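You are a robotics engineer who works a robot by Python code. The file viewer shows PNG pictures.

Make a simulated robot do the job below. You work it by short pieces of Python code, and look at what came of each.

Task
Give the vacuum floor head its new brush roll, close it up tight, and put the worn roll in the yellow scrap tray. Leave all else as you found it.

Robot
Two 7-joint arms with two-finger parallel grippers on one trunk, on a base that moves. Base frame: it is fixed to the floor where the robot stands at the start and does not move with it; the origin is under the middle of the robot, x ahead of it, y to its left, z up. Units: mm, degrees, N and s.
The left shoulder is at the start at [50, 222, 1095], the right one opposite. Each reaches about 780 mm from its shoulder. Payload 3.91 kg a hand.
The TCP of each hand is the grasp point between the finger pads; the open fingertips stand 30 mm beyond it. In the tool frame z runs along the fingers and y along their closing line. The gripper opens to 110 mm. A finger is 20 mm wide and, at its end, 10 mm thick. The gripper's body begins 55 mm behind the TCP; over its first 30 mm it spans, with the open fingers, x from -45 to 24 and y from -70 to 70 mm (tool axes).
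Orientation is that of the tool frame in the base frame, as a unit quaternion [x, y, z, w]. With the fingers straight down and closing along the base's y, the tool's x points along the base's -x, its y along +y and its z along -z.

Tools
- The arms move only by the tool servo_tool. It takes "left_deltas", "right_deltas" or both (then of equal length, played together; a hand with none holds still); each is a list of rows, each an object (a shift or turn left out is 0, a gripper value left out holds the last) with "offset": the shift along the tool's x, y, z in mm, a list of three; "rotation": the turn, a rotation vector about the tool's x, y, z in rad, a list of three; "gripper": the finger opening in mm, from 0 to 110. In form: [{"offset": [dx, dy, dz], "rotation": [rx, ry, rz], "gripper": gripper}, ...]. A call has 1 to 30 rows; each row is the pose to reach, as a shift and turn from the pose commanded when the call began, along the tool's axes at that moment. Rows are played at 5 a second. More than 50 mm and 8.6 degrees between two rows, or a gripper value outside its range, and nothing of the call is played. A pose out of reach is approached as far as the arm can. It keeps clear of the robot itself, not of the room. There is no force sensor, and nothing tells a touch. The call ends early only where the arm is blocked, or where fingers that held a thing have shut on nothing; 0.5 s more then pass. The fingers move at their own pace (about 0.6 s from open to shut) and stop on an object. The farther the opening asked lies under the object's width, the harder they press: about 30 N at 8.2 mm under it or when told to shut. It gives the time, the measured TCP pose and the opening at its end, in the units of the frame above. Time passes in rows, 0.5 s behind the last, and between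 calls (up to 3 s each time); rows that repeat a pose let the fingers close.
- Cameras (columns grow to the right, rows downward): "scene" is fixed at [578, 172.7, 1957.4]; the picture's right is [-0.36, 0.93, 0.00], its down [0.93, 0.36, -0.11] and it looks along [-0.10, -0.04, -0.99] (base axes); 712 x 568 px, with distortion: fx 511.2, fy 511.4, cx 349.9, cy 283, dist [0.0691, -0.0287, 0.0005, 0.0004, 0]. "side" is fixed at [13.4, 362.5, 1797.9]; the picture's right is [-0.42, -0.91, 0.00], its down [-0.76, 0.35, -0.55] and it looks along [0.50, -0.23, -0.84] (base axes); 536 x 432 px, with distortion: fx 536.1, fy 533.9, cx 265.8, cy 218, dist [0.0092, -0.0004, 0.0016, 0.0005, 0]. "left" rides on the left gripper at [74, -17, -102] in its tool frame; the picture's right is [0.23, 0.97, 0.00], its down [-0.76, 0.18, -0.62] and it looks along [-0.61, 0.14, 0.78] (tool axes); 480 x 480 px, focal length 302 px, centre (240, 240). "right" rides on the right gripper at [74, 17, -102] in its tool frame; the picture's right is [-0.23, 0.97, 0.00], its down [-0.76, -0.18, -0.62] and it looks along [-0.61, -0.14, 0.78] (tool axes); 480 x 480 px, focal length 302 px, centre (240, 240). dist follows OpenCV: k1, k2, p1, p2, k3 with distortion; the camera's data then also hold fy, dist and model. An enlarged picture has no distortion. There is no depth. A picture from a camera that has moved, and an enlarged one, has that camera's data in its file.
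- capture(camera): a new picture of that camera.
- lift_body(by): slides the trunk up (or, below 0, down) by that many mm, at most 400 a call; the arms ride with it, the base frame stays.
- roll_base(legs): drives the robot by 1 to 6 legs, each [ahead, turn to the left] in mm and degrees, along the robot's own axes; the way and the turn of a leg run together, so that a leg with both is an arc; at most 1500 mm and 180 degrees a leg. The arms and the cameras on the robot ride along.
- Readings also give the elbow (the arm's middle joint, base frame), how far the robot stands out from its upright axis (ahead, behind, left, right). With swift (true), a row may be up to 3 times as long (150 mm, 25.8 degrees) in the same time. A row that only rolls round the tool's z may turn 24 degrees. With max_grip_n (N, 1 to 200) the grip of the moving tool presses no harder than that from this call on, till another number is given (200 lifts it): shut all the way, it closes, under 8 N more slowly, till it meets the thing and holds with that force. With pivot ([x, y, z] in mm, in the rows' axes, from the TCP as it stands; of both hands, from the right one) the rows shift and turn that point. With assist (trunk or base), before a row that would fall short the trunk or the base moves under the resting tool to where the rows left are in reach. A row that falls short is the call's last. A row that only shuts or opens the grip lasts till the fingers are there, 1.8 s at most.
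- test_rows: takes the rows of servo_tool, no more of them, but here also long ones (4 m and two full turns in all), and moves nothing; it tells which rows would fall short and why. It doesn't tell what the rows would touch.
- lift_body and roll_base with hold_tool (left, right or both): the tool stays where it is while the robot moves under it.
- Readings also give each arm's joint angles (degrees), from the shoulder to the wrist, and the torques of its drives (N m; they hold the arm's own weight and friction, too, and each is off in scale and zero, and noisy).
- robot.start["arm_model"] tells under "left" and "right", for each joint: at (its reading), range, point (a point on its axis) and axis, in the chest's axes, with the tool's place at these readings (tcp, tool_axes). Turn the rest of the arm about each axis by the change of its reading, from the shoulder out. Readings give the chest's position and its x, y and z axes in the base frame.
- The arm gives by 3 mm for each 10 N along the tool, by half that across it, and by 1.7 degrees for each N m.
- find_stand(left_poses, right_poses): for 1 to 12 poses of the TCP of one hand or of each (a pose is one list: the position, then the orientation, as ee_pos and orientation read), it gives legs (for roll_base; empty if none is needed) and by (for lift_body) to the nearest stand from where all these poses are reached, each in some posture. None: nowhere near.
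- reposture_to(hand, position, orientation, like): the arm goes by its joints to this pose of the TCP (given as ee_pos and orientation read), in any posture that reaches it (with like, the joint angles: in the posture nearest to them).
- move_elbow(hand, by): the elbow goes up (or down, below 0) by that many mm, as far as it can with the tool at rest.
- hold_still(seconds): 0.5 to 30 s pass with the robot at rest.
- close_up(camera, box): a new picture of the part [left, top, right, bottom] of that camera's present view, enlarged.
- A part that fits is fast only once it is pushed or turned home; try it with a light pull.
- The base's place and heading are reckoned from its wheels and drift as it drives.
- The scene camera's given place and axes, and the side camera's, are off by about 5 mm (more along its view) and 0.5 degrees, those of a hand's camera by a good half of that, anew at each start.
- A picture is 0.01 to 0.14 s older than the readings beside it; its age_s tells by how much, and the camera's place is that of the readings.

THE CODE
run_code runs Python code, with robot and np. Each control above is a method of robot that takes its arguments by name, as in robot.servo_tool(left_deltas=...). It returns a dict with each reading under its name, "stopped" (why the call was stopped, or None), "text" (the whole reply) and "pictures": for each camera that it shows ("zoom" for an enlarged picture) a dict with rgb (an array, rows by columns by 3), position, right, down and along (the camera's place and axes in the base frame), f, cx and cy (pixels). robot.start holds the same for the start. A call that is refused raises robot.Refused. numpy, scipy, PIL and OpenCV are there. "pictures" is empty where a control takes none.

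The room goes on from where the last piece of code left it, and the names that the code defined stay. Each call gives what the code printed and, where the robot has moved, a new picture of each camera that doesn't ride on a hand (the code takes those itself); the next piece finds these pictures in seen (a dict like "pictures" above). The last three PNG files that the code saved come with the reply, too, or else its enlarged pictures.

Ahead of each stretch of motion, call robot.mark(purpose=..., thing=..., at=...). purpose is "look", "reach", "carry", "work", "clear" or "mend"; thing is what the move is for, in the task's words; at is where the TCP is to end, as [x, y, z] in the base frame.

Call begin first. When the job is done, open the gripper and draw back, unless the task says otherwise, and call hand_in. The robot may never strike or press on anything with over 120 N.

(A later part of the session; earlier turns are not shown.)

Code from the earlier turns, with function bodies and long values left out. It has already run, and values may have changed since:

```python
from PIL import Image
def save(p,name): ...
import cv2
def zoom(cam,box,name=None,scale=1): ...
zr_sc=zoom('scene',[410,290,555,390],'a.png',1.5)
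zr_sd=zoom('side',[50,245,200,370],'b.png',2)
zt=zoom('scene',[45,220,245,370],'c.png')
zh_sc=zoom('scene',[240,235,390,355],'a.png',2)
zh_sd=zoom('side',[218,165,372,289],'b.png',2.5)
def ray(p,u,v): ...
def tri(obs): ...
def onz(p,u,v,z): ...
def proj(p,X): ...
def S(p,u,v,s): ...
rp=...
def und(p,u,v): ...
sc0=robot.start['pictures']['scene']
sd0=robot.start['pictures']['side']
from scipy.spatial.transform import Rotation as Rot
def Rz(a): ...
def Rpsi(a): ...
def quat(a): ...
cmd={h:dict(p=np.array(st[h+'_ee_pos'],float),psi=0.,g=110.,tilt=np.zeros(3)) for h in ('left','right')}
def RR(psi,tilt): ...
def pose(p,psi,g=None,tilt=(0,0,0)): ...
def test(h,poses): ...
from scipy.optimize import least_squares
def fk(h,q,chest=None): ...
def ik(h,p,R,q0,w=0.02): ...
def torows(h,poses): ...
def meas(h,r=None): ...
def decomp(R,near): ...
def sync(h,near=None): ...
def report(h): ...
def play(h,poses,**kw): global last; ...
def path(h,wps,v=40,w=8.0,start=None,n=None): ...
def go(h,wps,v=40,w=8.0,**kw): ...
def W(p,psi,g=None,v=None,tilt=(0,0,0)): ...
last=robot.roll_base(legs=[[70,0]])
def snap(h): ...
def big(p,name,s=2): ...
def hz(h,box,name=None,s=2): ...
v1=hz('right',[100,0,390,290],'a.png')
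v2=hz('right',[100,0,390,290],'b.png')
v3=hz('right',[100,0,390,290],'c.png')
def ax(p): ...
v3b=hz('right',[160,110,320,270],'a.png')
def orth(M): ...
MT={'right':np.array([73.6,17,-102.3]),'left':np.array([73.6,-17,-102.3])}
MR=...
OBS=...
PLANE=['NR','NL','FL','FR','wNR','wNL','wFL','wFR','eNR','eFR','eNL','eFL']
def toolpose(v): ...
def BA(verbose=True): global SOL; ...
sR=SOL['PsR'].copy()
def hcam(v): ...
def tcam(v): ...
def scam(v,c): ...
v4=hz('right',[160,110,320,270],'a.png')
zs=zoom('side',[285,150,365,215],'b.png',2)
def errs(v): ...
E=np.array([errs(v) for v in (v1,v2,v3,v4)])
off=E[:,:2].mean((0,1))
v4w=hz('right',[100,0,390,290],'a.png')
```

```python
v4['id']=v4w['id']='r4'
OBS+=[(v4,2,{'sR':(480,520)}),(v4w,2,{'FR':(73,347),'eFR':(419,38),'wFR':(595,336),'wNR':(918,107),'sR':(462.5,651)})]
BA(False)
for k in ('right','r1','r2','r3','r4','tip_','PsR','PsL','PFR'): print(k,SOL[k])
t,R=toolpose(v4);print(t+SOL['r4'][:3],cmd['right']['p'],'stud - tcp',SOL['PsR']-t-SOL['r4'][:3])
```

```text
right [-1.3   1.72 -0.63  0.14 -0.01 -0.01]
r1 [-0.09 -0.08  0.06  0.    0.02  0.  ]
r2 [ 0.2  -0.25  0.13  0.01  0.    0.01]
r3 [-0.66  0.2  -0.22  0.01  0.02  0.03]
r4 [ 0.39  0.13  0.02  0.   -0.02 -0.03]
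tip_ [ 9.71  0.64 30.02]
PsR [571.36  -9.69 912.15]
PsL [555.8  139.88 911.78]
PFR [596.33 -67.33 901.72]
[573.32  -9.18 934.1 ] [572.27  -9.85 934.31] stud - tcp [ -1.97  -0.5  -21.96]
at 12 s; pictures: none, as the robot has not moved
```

```python
sR=SOL['PsR'].copy();sL=SOL['PsL'].copy();ZP=901.7
gR=np.array([570.6,-10.0,934.3])
robot.mark(purpose='work',thing='right nut of the floor head',at=list(gR))
play('right',[pose(gR,-286,36),pose(gR,-286,0),pose(gR,-282),pose(gR,-274),pose(gR,-264),pose(gR,-252),pose(gR+[0,0,.3],-240)])
v5=hz('right',[100,0,390,290],'a.png')
z2=zoom('side',[218,165,372,289])
Image.fromarray(cv2.resize((z2['rgb']//2+zh_sd['rgb']//2),None,fx=2,fy=2)).save('b.png')
```

```text
right t 14.2 pos [568.7 -10.3 934.4] err [-1.9 -0.3 -0.2] psi -239.90 (cmd -240.0) tilt [-0.16 -0.04 -0.  ] grip 24.9 stopped None
   q [112.0, 5.8, -118.8, 73.0, -60.2, 73.4, 117.1] tau [16.54, 2.56, 6.22, -2.77, 0.04, -0.05, 0.04] chest [73.3, -0.9, 1094.1]
at 14 s; pictures: scene, side, a.png, b.png
```

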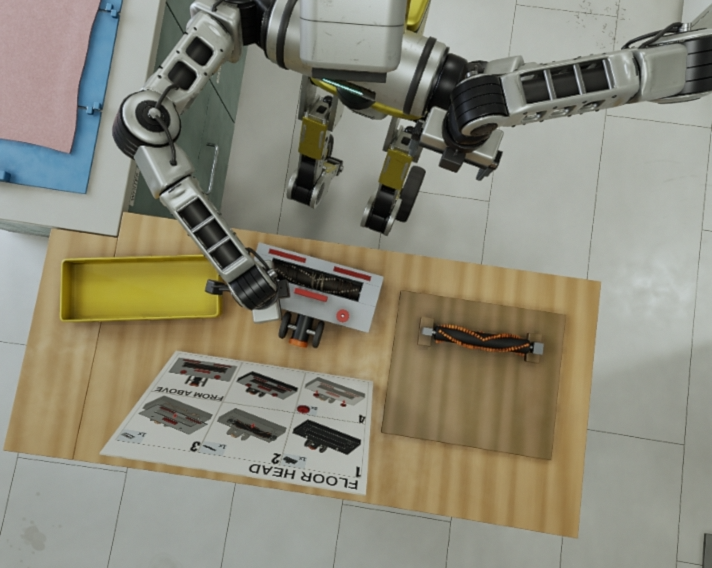

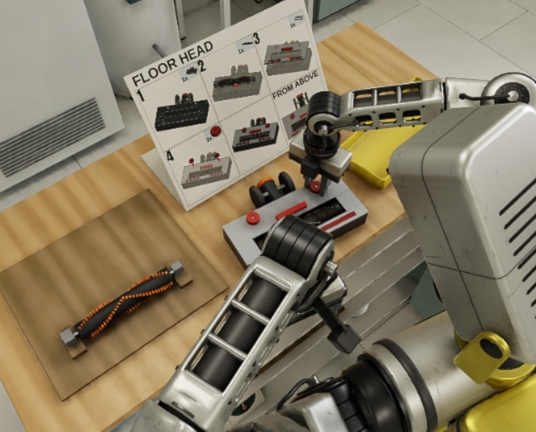

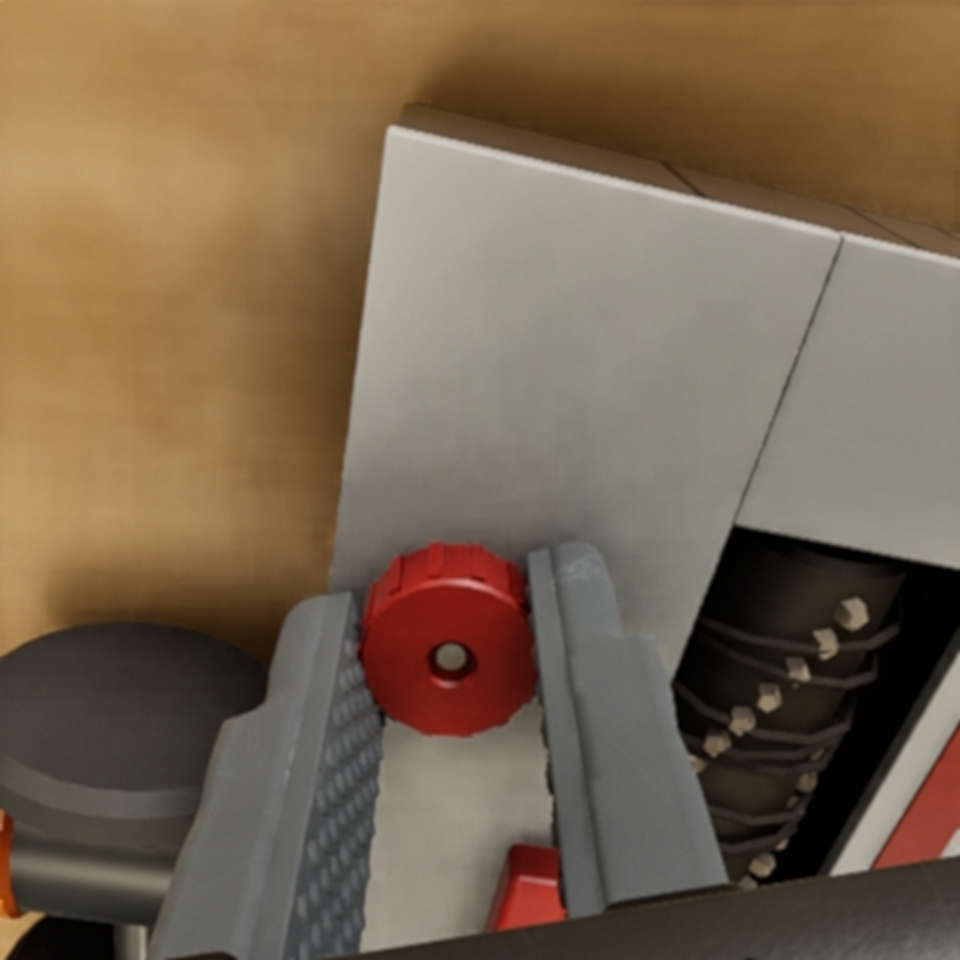

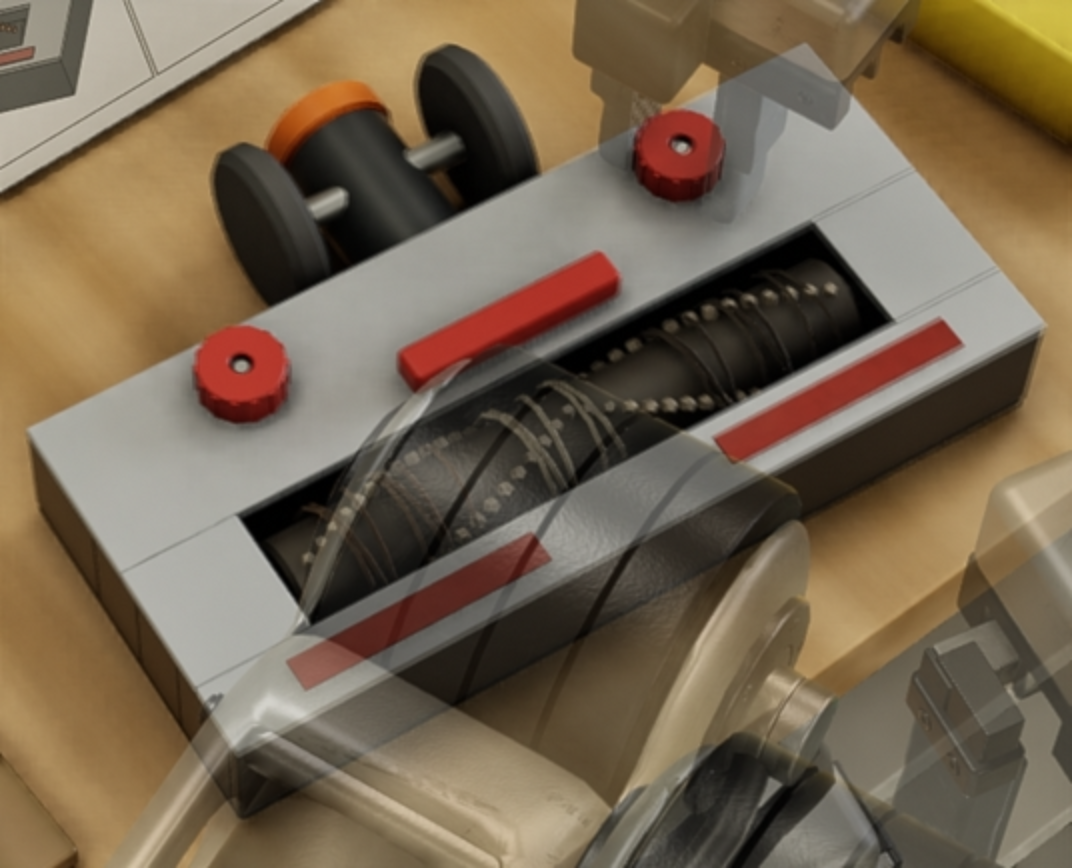

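```python
def spin(h,psi1,dz=0,step=22,start=None,g=None):
    c=start or cmd[h];d=psi1-c['psi'];n=max(2,int(np.ceil(abs(d)/step+1)))
    sp=np.ones(n);sp[0]=sp[-1]=.5;u=np.cumsum(sp)/sp.sum()
    return [pose(c['p']+[0,0,dz*t],c['psi']+d*t,g,c['tilt']) for t in u]
n0=hz('right',[195,155,275,235])
try:
    play('right',spin('right',38,1.2))
except robot.Refused as e:
    print('refused',e); play('right',spin('right',38,0))
n1=hz('right',[195,155,275,235])
Image.fromarray(cv2.resize(np.hstack([n0['rgb'],n1['rgb']]),None,fx=1.5,fy=1.5)).save('a.png')
z2=zoom('side',[218,165,372,289])
Image.fromarray(cv2.resize((z2['rgb']//2+zh_sd['rgb']//2),None,fx=2,fy=2)).save('b.png')
v6=hz('right',[100,0,390,290],'c.png')
```

```text
right t 17.4 pos [571.   -9.2 935.6] err [ 0.4  0.8 -0.2] psi 38.03 (cmd 38.0) tilt [-0.04  0.11  0.  ] grip 24.9 stopped None
   q [98.4, 10.1, -97.1, 72.8, -80.4, 87.2, -156.0] tau [16.51, 0.53, 7.39, -1.08, -0.05, 0.22, -0.09] chest [74.0, -0.6, 1096.6]
at 17 s; pictures: scene, side, a.png, b.png, c.png
```

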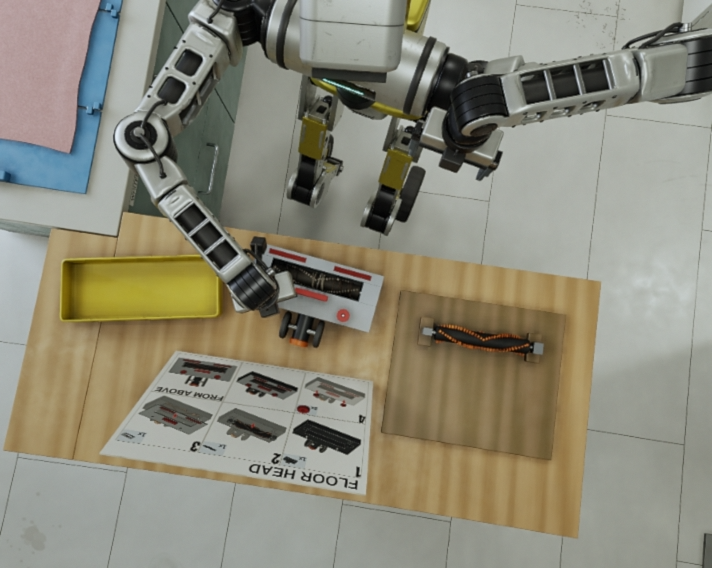

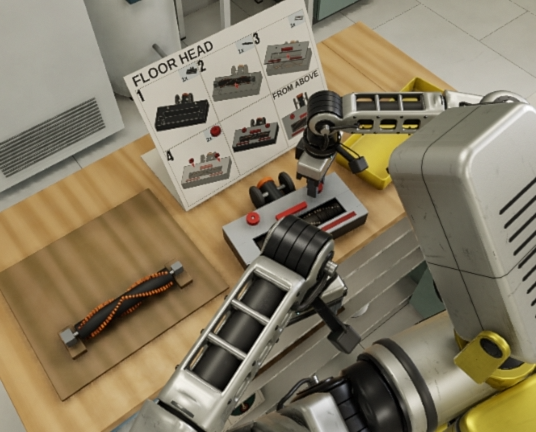

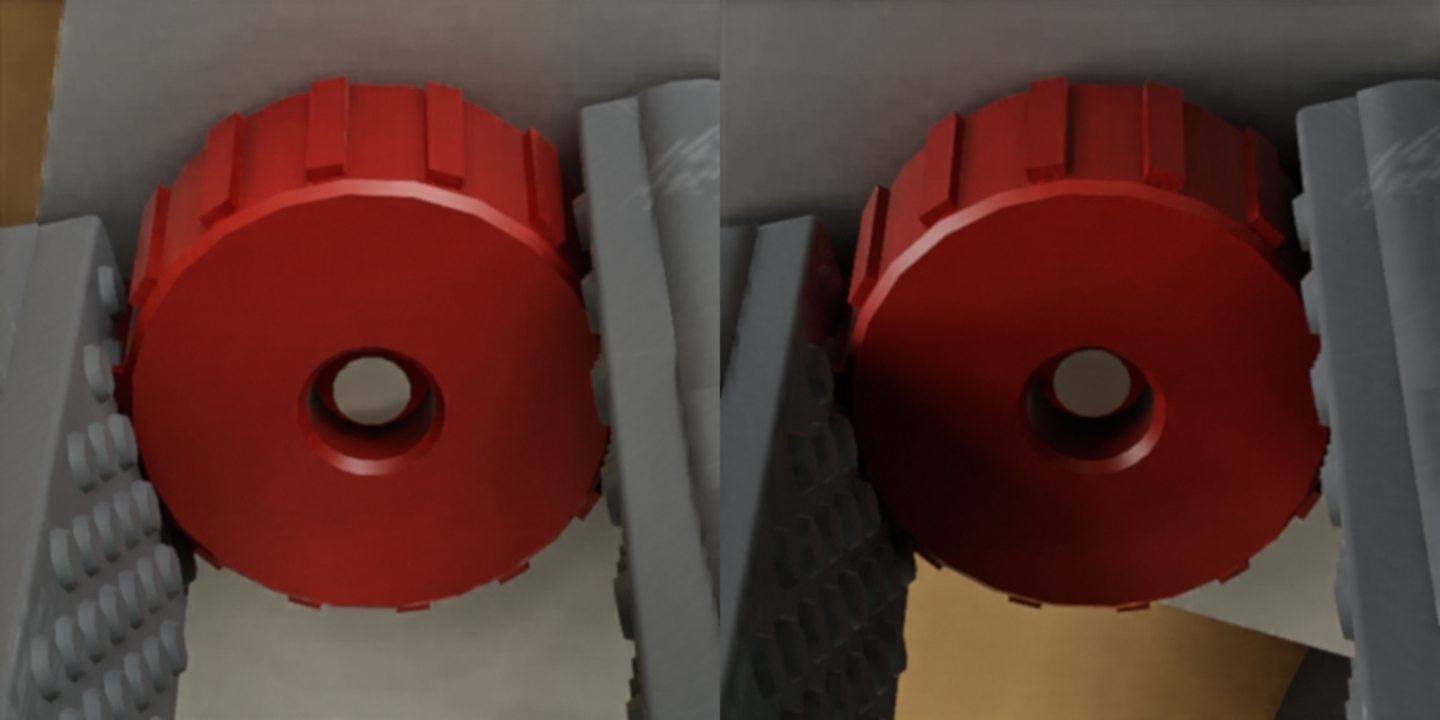

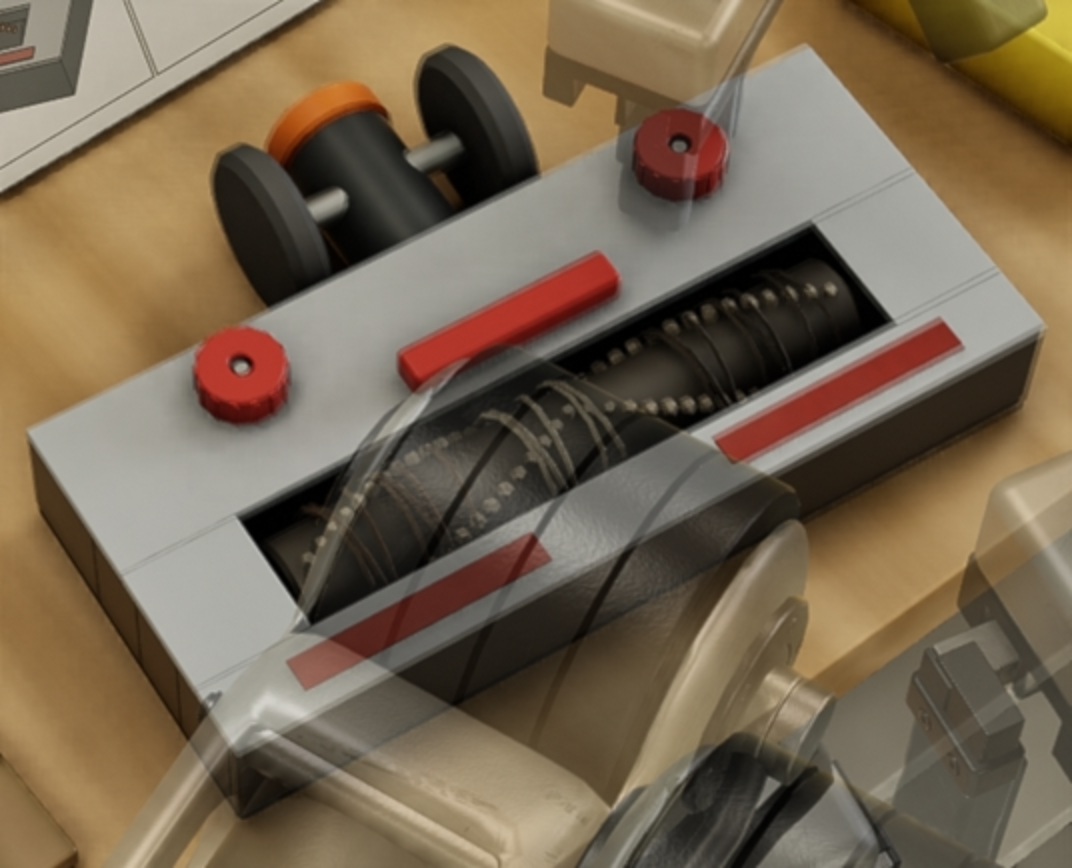

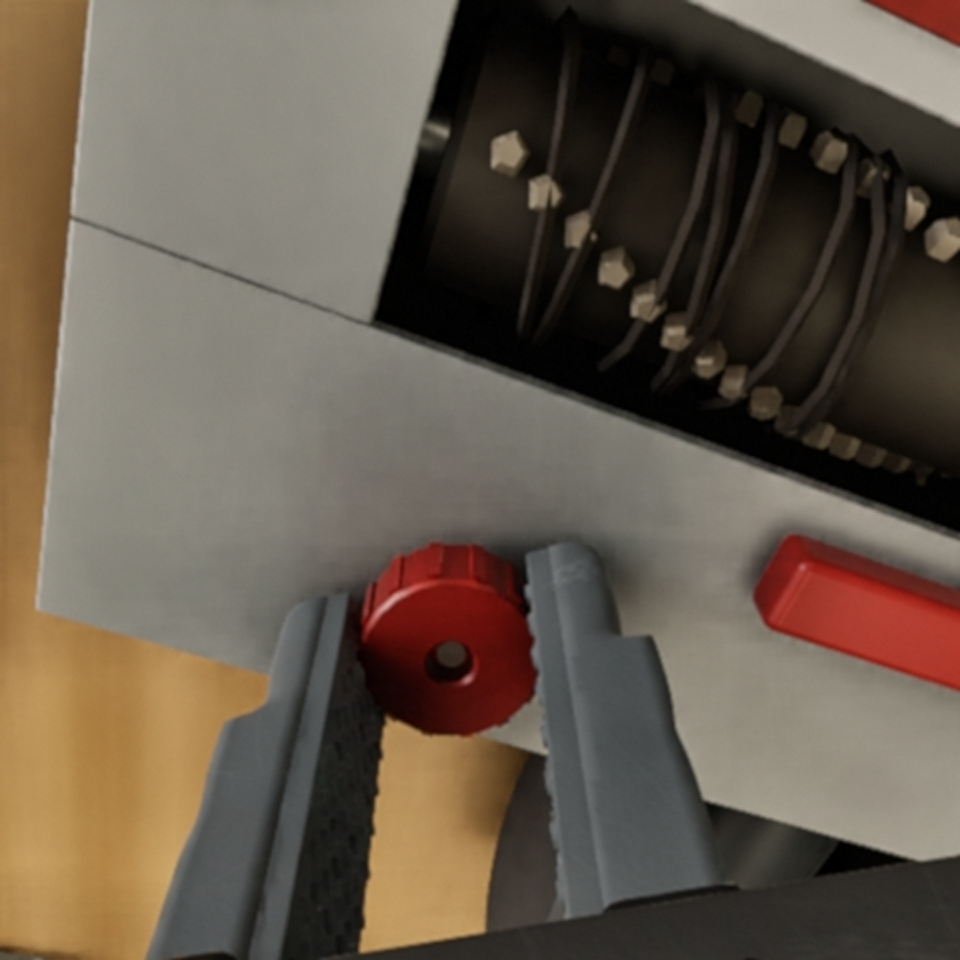

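```python
def stroke(h,p,psi0,psi1,dz,gopen=36):
    c=cmd[h];p=np.array(p,float)
    a=pose(p,c['psi'],gopen)
    play(h,[a]+spin(h,psi0,0,23.5,start=a)+[pose(p,psi0,0)])
    if last['stopped']: raise RuntimeError(last['text'])
    box=[195,155,275,235] if h=='right' else [205,155,285,235]
    na=hz(h,box)
    play(h,spin(h,psi1,dz,23.5))
    nb=hz(h,box)
    Image.fromarray(cv2.resize(np.hstack([na['rgb'],nb['rgb']]),None,fx=1.5,fy=1.5)).save('a.png')
    return na,nb
def sidecheck(name='b.png'):
    z2=zoom('side',[218,165,372,289])
    Image.fromarray(cv2.resize((z2['rgb']//2+zh_sd['rgb']//2),None,fx=2,fy=2)).save(name)
turnR=324
n2,n3=stroke('right',gR+[0,0,.9],-280,42,2.4);turnR+=322
sidecheck()
```

```text
right t 22.4 pos [569.4  -9.4 936.5] err [-1.2  0.6  1.3] psi -279.82 (cmd -280.0) tilt [-0.01 -0.16 -0.  ] grip 25.0 stopped None
   q [115.4, 3.9, -124.2, 72.9, -54.4, 70.2, 154.8] tau [12.49, 1.1, 4.09, -2.73, -0.05, 0.0, -0.05] chest [72.9, -0.6, 1094.2]
right t 25.8 pos [568.8 -10.2 937.4] err [-1.8 -0.2 -0.2] psi 41.94 (cmd 42.0) tilt [-0.21 -0.08 -0.  ] grip 25.0 stopped None
   q [98.2, 10.3, -96.3, 73.0, -81.0, 88.0, -159.7] tau [15.28, 1.53, 6.43, -1.24, -0.14, 0.3, -0.08] chest [73.2, -0.5, 1094.2]
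at 26 s; pictures: scene, side, a.png, b.png
```

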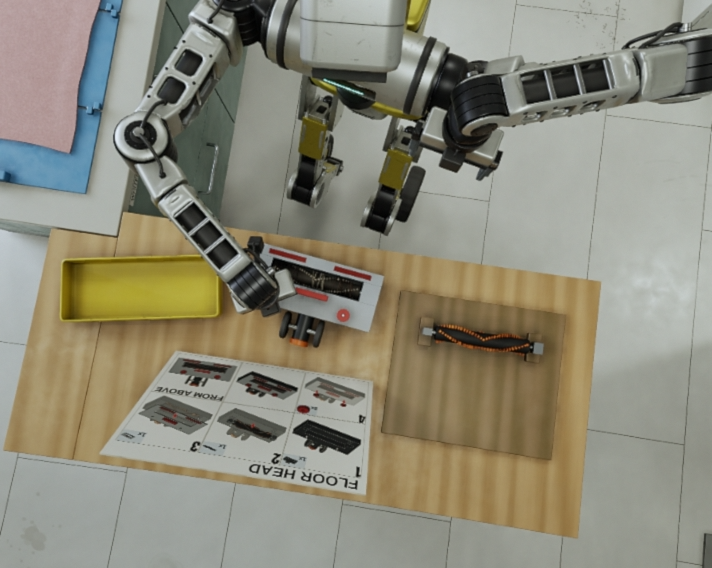

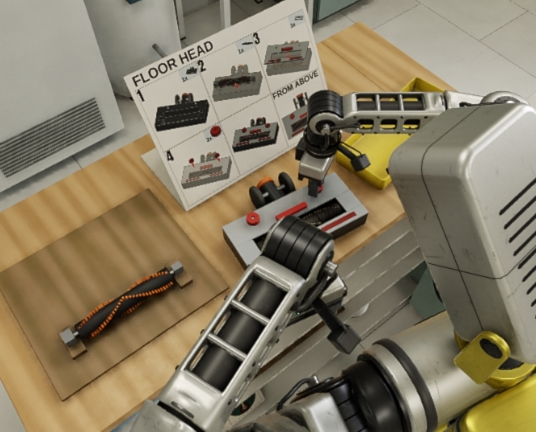

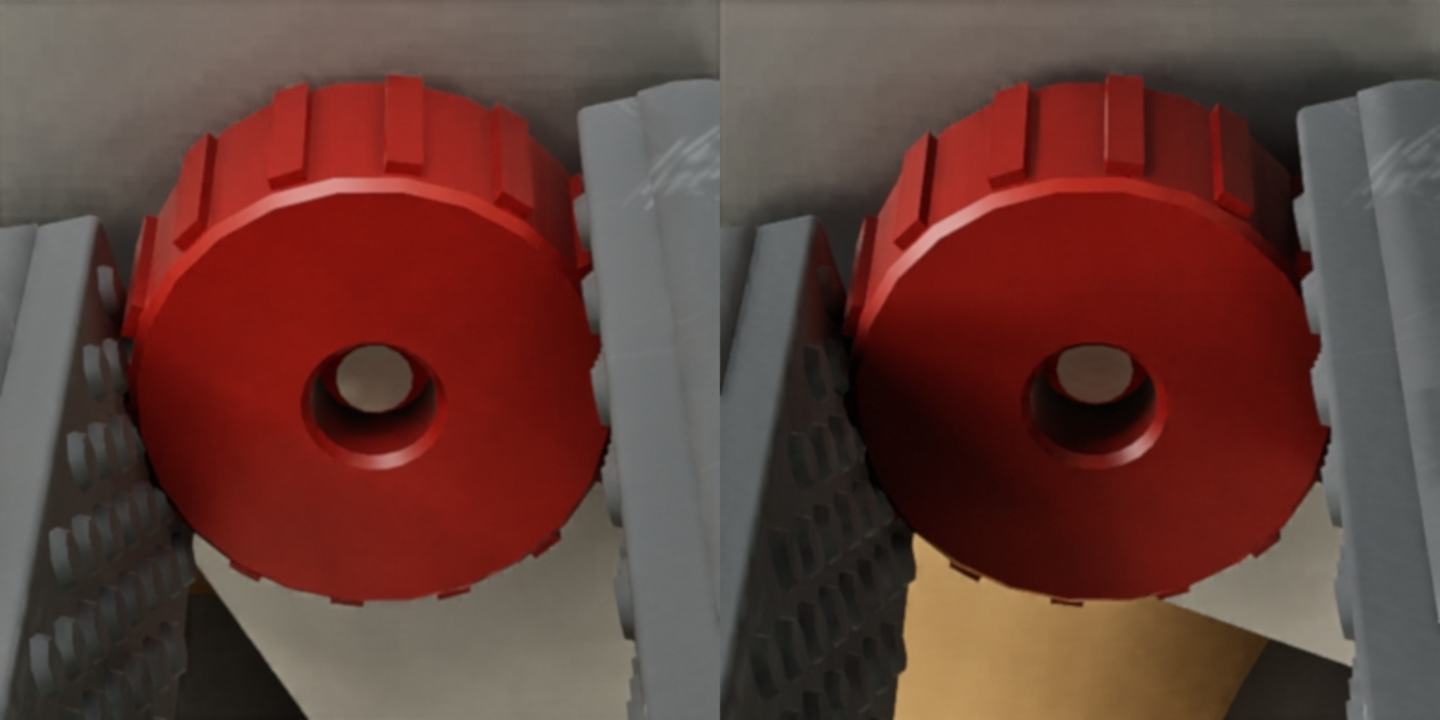

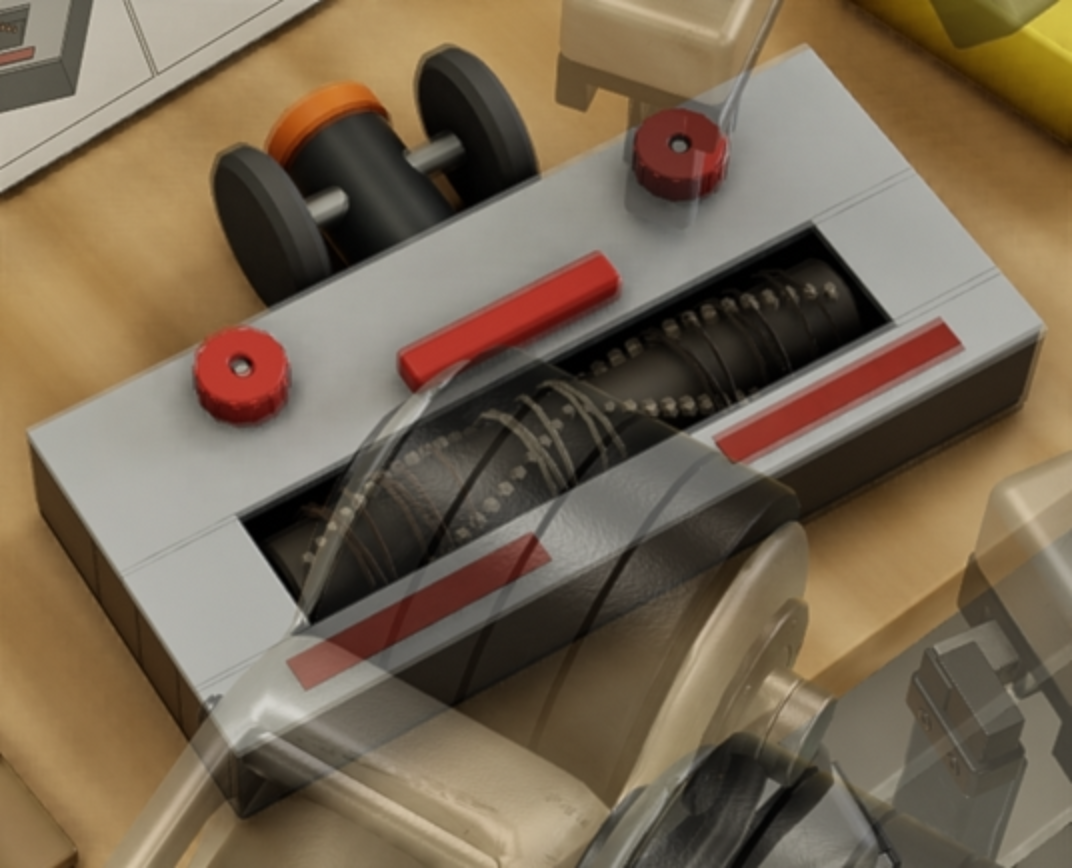

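```python
def studedge(v):
    im=cv2.GaussianBlur(v['rgb'].astype(np.float32),(0,0),1.0);cx=249 if v['hand']=='right' else v.get('sx',231)
    g=im[205:315,cx-6:cx+7,1].mean(1);d=np.gradient(g)
    sub=im[205:315,cx-6:cx+7].mean(1);grey=(sub[:,1]>0.6*sub[:,0])&(sub[:,1]>25)
    ys=np.where(grey)[0]
    if len(ys)==0: return np.nan
    run=np.split(ys,np.where(np.diff(ys)>1)[0]+1)[0];e=run[-1]
    lo,hi=max(e-5,0),e+6;w=np.clip(-d[lo:hi],0,None)**2
    return 205+(np.arange(lo,lo+len(w))*w).sum()/w.sum()
print([studedge(v) for v in (n0,n1,n2,n3)])
for k in range(3):
    na,nb=stroke('right',gR+[0,0,turnR/360],-280,42,2.4);turnR+=322
    d=(studedge(na)-studedge(nb))/6.5;print('turned',turnR,'edge',studedge(na),studedge(nb),'rise',d)
    if not .6<d<1.2: break
sidecheck()
```

```text
[np.float64(282.21586597397305), np.float64(276.95313482972324), np.float64(274.06398549800303), np.float64(267.95100468513346)]
right t 29.8 pos [569.4 -11.4 935.7] err [-1.2  -1.4  -0.39] psi -279.98 (cmd -280.0) tilt [0.09 0.07 0.  ] grip 24.9 stopped None
   q [114.8, 4.6, -123.3, 73.1, -55.2, 70.8, 155.2] tau [13.6, 1.9, 4.71, -3.09, -0.04, 0.08, -0.09] chest [73.0, -0.6, 1093.9]
right t 33.2 pos [570.9  -9.3 935.9] err [ 0.3   0.7  -2.59] psi 42.31 (cmd 42.0) tilt [ 0.04 -0.11  0.  ] grip 24.9 stopped None
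   q [98.2, 10.2, -96.5, 72.6, -80.8, 87.5, -160.5] tau [15.1, -0.02, 6.94, -0.44, 0.14, -0.28, 0.01] chest [73.1, 0.3, 1096.2]
turned 968 edge 288.10095884042664 257.92119278141286 rise 4.643040932155968
at 33 s; pictures: scene, side, a.png, b.png
```

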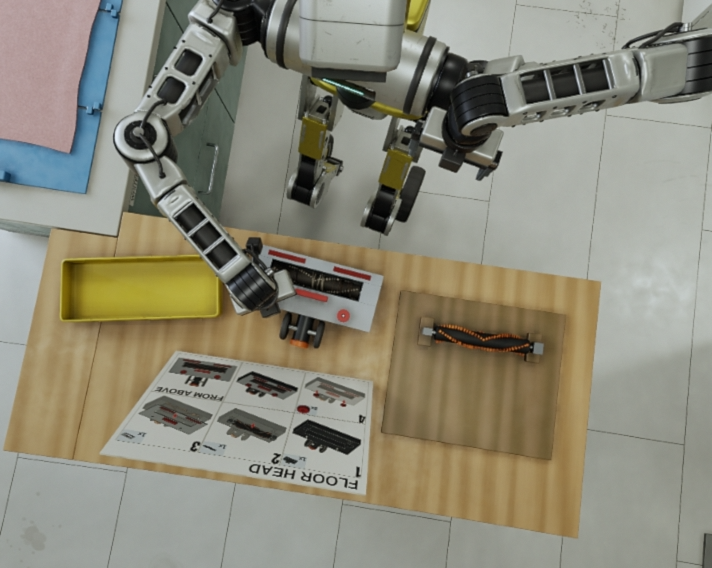

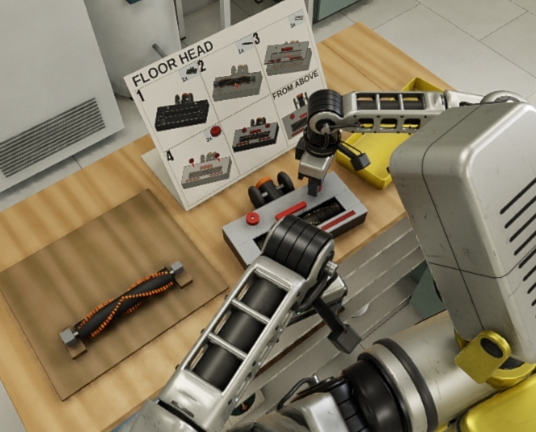

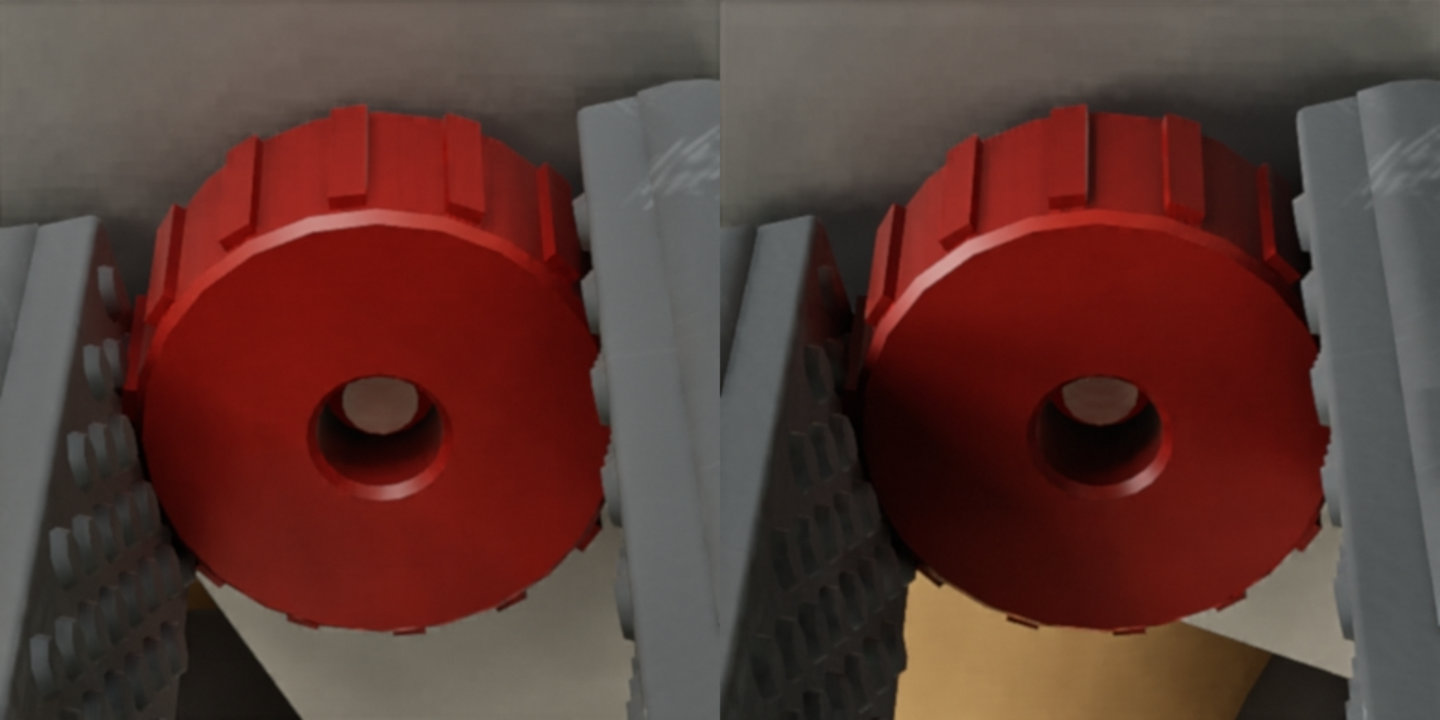

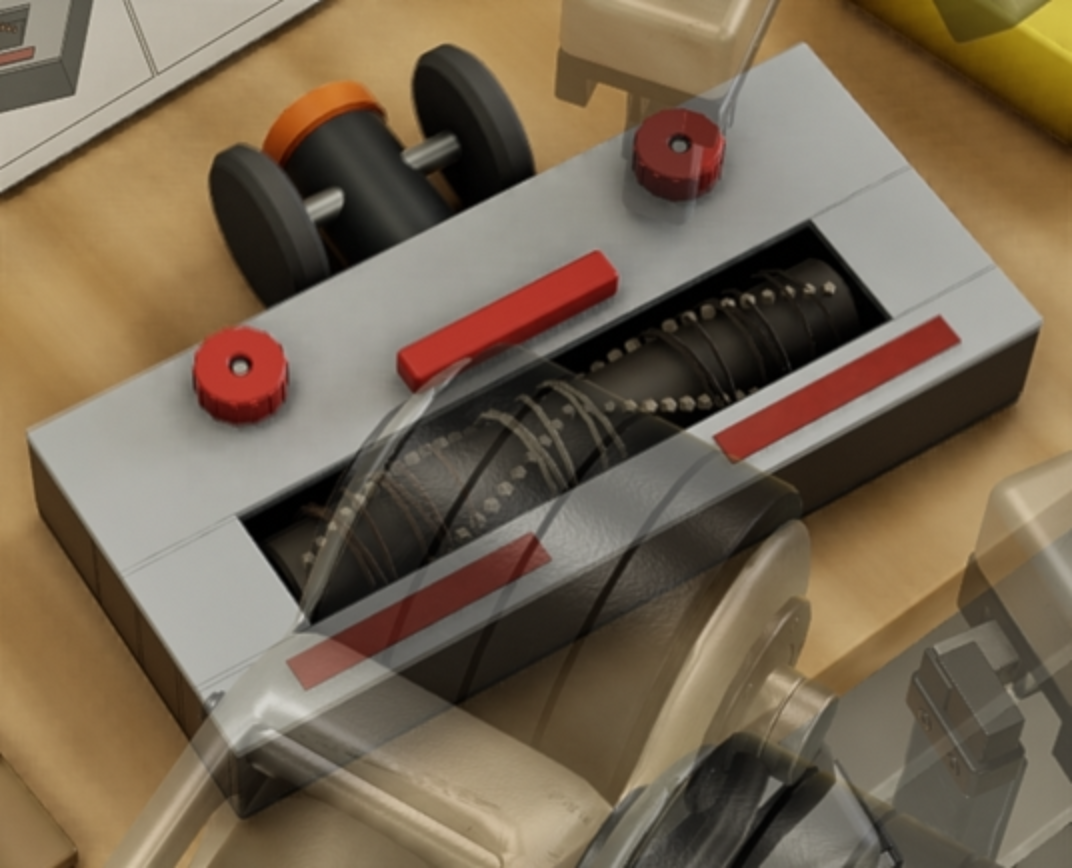

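```python
def studedge(v):
    im=cv2.GaussianBlur(v['rgb'].astype(np.float32),(0,0),1.2)[170:350,180:310,1]
    y,x=np.unravel_index(np.argmax(cv2.blur(im,(25,9))),im.shape)
    g=im[:,max(x-5,0):x+6].mean(1);d=np.gradient(g)
    e=y+np.argmin(d[y:y+50]);lo,hi=max(e-4,0),e+5;w=np.clip(-d[lo:hi],0,None)**2
    return 170+(np.arange(lo,lo+len(w))*w).sum()/w.sum()
print(np.array([studedge(v) for v in (n0,n1,n2,n3,na,nb)]))
assert .6<(studedge(na)-studedge(nb))/6.5<1.2
for k in range(3):
    na,nb=stroke('right',gR+[0,0,turnR/360],-280,42,2.4);turnR+=322
    d=(studedge(na)-studedge(nb))/6.5;print('turned',turnR,'edge',studedge(na),studedge(nb),'rise',d)
    if not .6<d<1.2: break
sidecheck()
```

```text
[282.1  308.35 311.74 305.77 332.18 325.79]
right t 37.3 pos [569.9  -9.9 938. ] err [-0.7   0.1   1.01] psi -280.14 (cmd -280.0) tilt [-0.19 -0.31 -0.  ] grip 24.6 stopped None
   q [114.0, 4.8, -121.8, 72.9, -57.1, 71.7, 156.1] tau [13.33, 1.82, 4.84, -2.67, 0.16, 0.04, -0.08] chest [74.0, -0.3, 1095.7]
right t 40.9 pos [568.4 -10.2 938.7] err [-2.2  -0.2  -0.69] psi 42.35 (cmd 42.0) tilt [0.21 0.08 0.  ] grip 24.6 stopped None
   q [98.1, 10.5, -95.7, 72.9, -80.9, 88.3, -160.2] tau [14.17, 0.13, 5.76, -0.67, 0.12, 0.08, -0.05] chest [74.0, -0.3, 1095.4]
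turned 1290 edge 328.9048375967759 322.4107294341608 rise 0.9990935634792427
right t 44.9 pos [570.6  -9.7 938. ] err [0.   0.3  0.12] psi -279.82 (cmd -280.0) tilt [-0.09 -0.07 -0.  ] grip 24.5 stopped None
   q [113.7, 4.9, -121.0, 72.6, -57.4, 72.5, 155.9] tau [13.45, 1.72, 4.75, -2.44, 0.02, -0.02, -0.04] chest [73.3, -0.6, 1095.0]
right t 48.3 pos [568.8  -9.2 939.7] err [-1.8   0.8  -0.58] psi 42.09 (cmd 42.0) tilt [ 0.26 -0.02  0.  ] grip 24.5 stopped None
   q [97.9, 10.5, -95.3, 73.1, -81.4, 88.4, -159.8] tau [14.57, 0.94, 5.94, -0.4, 0.01, 0.07, -0.04] chest [73.3, -0.6, 1095.4]
turned 1612 edge 312.49415497740586 306.8062281434491 rise 0.875065666762575
right t 52.3 pos [570.3 -10.8 938.7] err [-0.3  -0.8  -0.08] psi -279.98 (cmd -280.0) tilt [0. 0. 0.] grip 24.6 stopped None
   q [113.9, 5.3, -120.9, 73.0, -57.6, 72.4, 156.1] tau [13.72, 1.97, 4.78, -2.76, 0.07, 0.1, -0.07] chest [73.4, -0.6, 1095.3]
right t 55.9 pos [568.8 -11.  941. ] err [-1.8  -1.   -0.18] psi 42.31 (cmd 42.0) tilt [-0.04  0.11  0.  ] grip 24.6 stopped None
   q [97.8, 10.5, -95.0, 73.0, -81.7, 88.9, -160.0] tau [13.76, 0.42, 5.83, -0.81, 0.08, 0.1, -0.07] chest [73.3, -0.6, 1095.5]
turned 1934 edge 319.6062633321384 313.67399631383046 rise 0.9126564643550654
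at 56 s; pictures: scene, side, a.png, b.png
```

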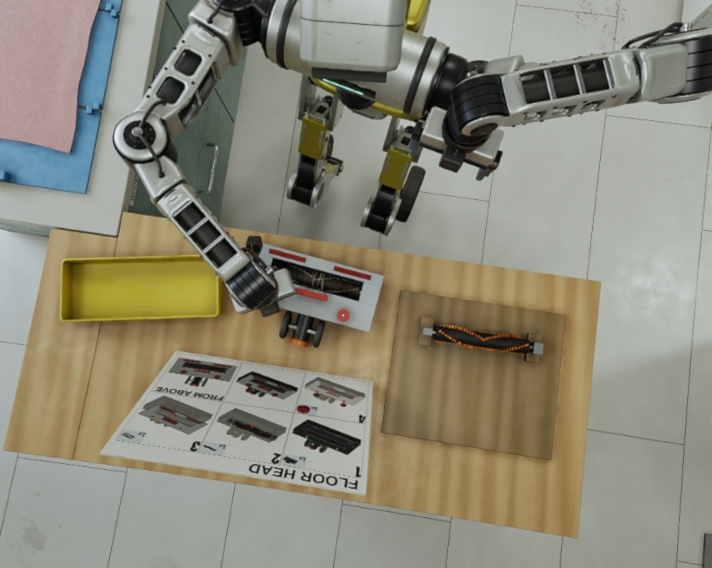

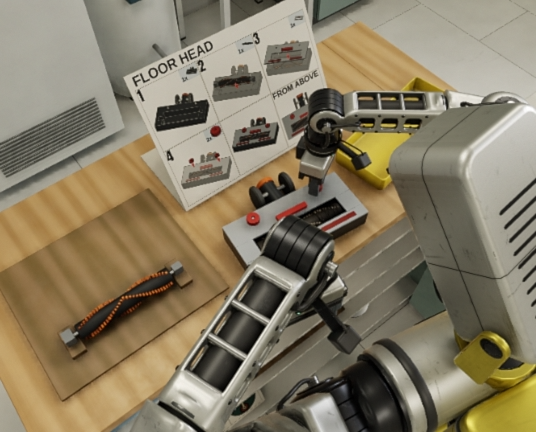

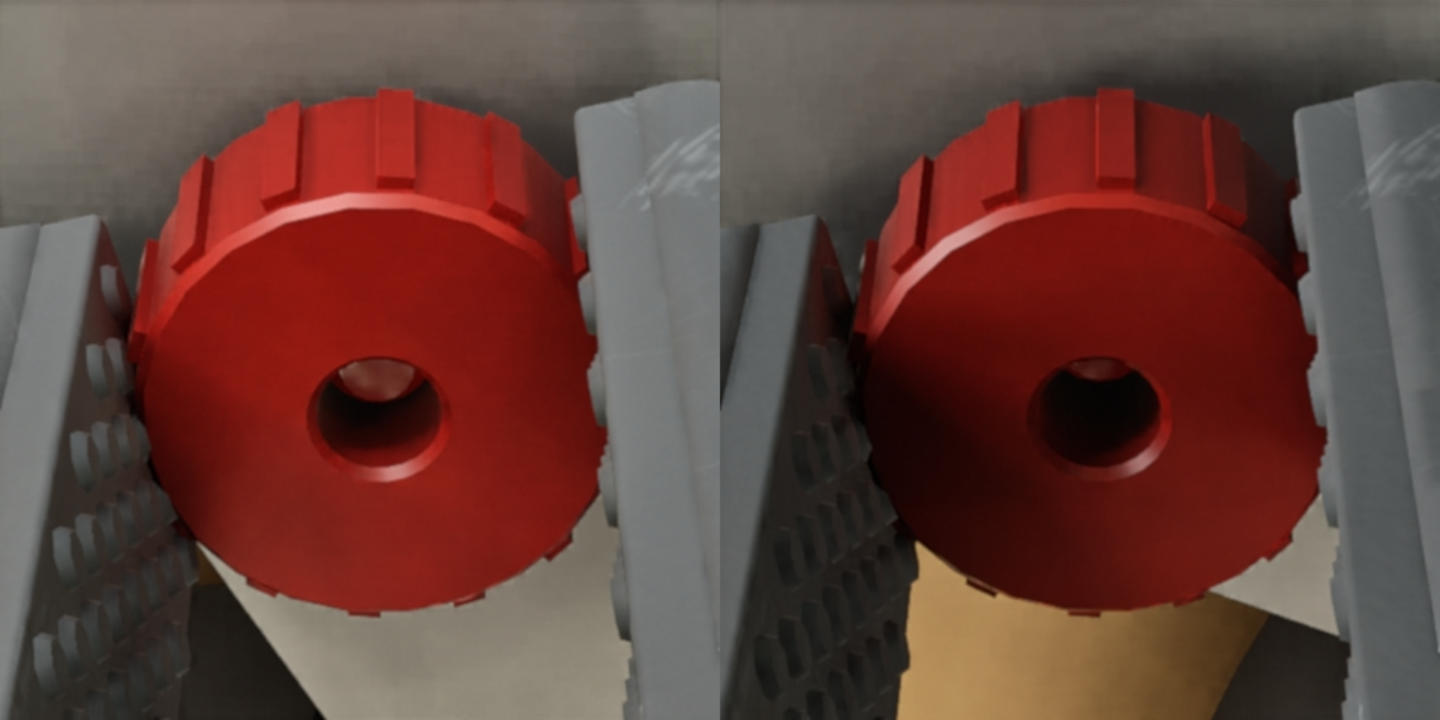

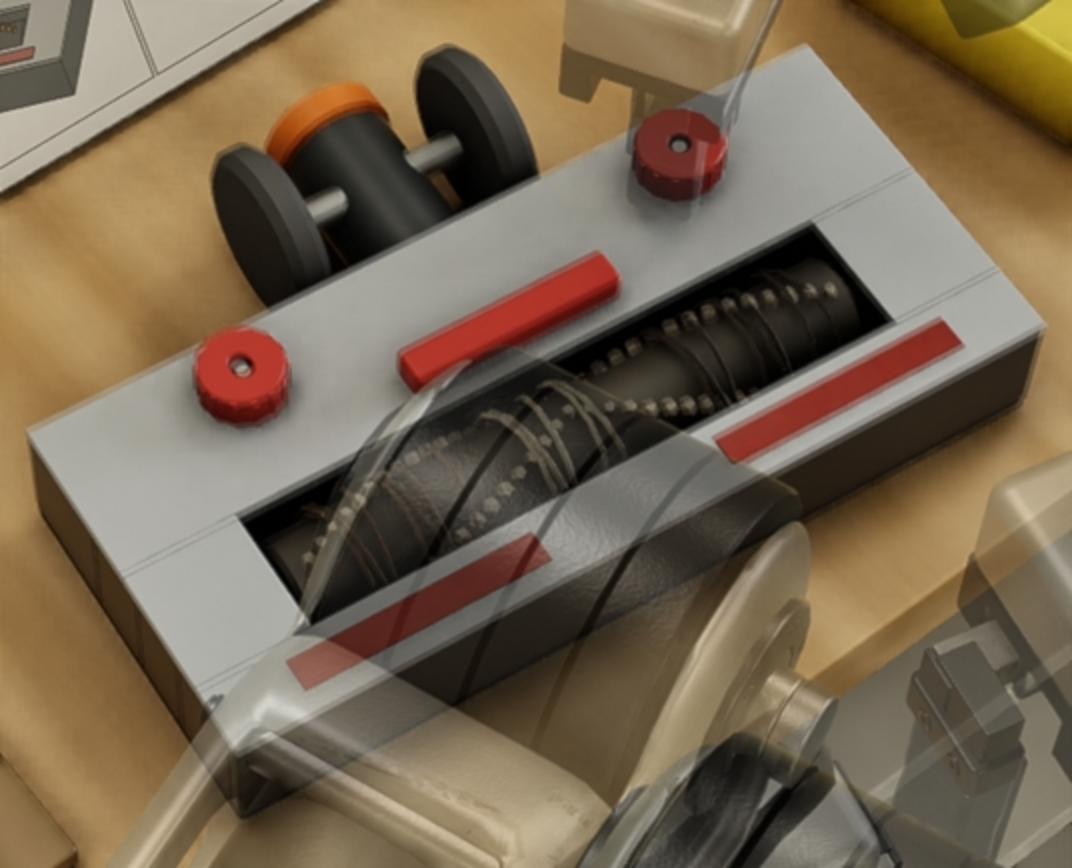

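```python
def zfit(c,xy,uv,s):
    zz=np.arange(840,960,.1);e=[np.linalg.norm((proj(c,[*xy,z])+.5)*s-.5-uv) for z in zz];return zz[np.argmin(e)],min(e)
print(zfit(scam(zh_sd,'side'),SOL['PNL'][:2],(302,1023),2.5),zfit(scam(zh_sd,'side'),SOL['PNR'][:2],(1274,503),2.5),zfit(scam(zh_sd,'side'),SOL['PFL'][:2],(47,638),2.5))
c=hcam(v5);top=onz(*S(c,389,128,2),ZP);print(top,zfit(c,top[:2],(408,102),2))
csc=scam(sc0,'scene');csd=scam(sd0,'side')
for a,b in (((372,381),(188,209)),((177,351),(337,122)),((401,291),(229,287)),((382,431),(148,188)),((565,314),(64,399))):
    print(tri([und(csc,*a),und(csd,*b)]))
print([onz(scam(zt,'scene'),*a,903) for a in ((58,155),(616,137),(617,366),(52,381))])
print('wheels',[onz(*S(scam(zh_sc,'scene'),*a,2),895) for a in ((425,745),(366,980),(803,835),(742,1075),(470,1035),(635,1078))])
zt2=zoom('side',[325,65,470,195],'a.png',2)
zt3=zoom('scene',[150,240,330,384],'b.png',1.5)
```

```text
(np.float64(861.800000000005), np.float64(0.3996520886406248)) (np.float64(858.8000000000043), np.float64(0.4585685444389187)) (np.float64(857.2000000000039), np.float64(1.6032261789663846))
[594.81 -68.47 901.7 ] (np.float64(862.6000000000051), np.float64(3.093357672599019))
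(array([658.56, 243.58, 868.67]), [1.1470797241415212, 1.1470797241414739])
(array([ 748.26, -163.72,  862.08]), [2.186502705248984, 2.186502705249105])
(array([458.85, 234.87, 861.03]), [0.5152166046323192, 0.5152166046323939])
(array([746.3 , 300.54, 868.31]), [0.47346311689162734, 0.4734631168916226])
(array([380.94, 570.52, 869.99]), [1.0537245336187222, 1.053724533618557])
[array([ 653.6 , -440.87,  903.  ]), array([ 528.93, -147.77,  903.  ]), array([649.17, -96.98, 903.  ]), array([ 772.2 , -390.92,  903.  ])]
wheels [array([593.32,  24.88, 895.  ]), array([645.32,  31.97, 895.  ]), array([581.71, 109.05, 895.  ]), array([634.81, 115.72, 895.  ]), array([648.16,  57.48, 895.  ]), array([643.81,  94.32, 895.  ])]
at 56 s; pictures: a.png, b.png
```

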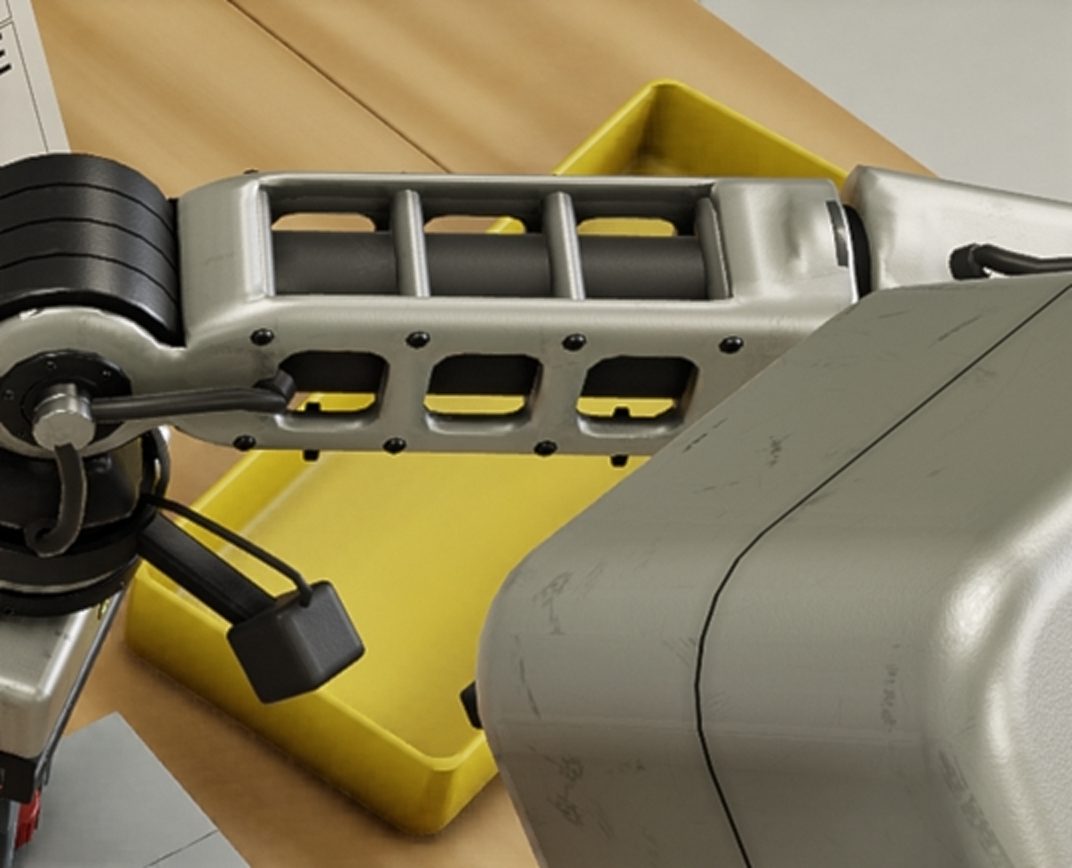

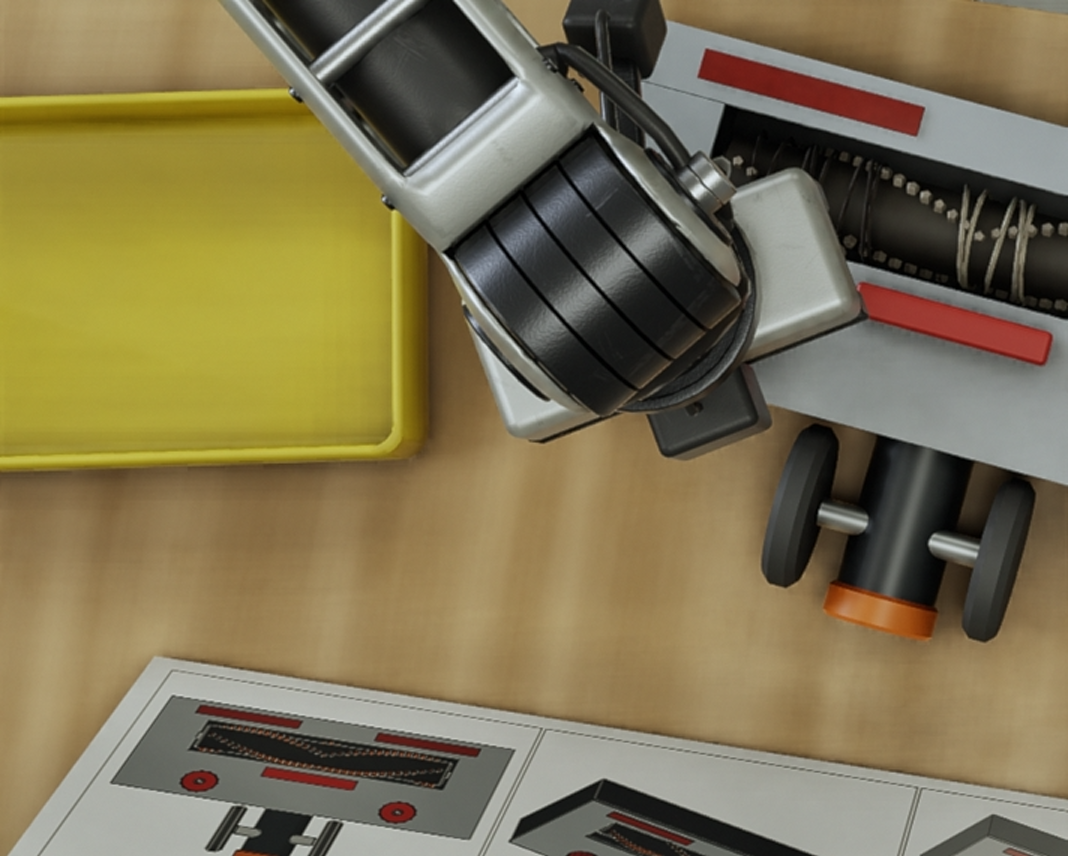

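```python
parkR=np.array([642,-33,894.0])
wp=[W([570.6,-10,962],42,v=12),W([642,-33,962],30,v=25),W([642,-33,906],30,v=22),W(parkR,30,v=6)]
test('right',wp+[W([642,-33,990],30),W([545,-160,1030],-60)])
robot.mark(purpose='carry',thing='right nut of the floor head',at=list(parkR))
go('right',wp)
nb2=hz('right',[195,155,275,235])
Image.fromarray(cv2.resize(np.hstack([nb['rgb'],nb2['rgb']]),None,fx=1,fy=1)).save('a.png')
hz('right',[100,0,390,290],'b.png')
zoom('side',[285,150,365,215],'c.png',2);
```

```text
every row is in reach
right t 58.3 pos [640.  -33.5 896.1] err [-2.  -0.5  2.1] psi 30.27 (cmd 30.0) tilt [0.11 0.03 0.  ] grip 24.6 stopped None
   q [91.9, 3.8, -96.9, 48.7, -84.1, 86.0, -165.6] tau [15.42, 0.7, 4.53, 0.03, -0.01, -0.06, 0.03] chest [73.3, -0.6, 1095.5]
at 58 s; pictures: scene, side, a.png, b.png, c.png
```

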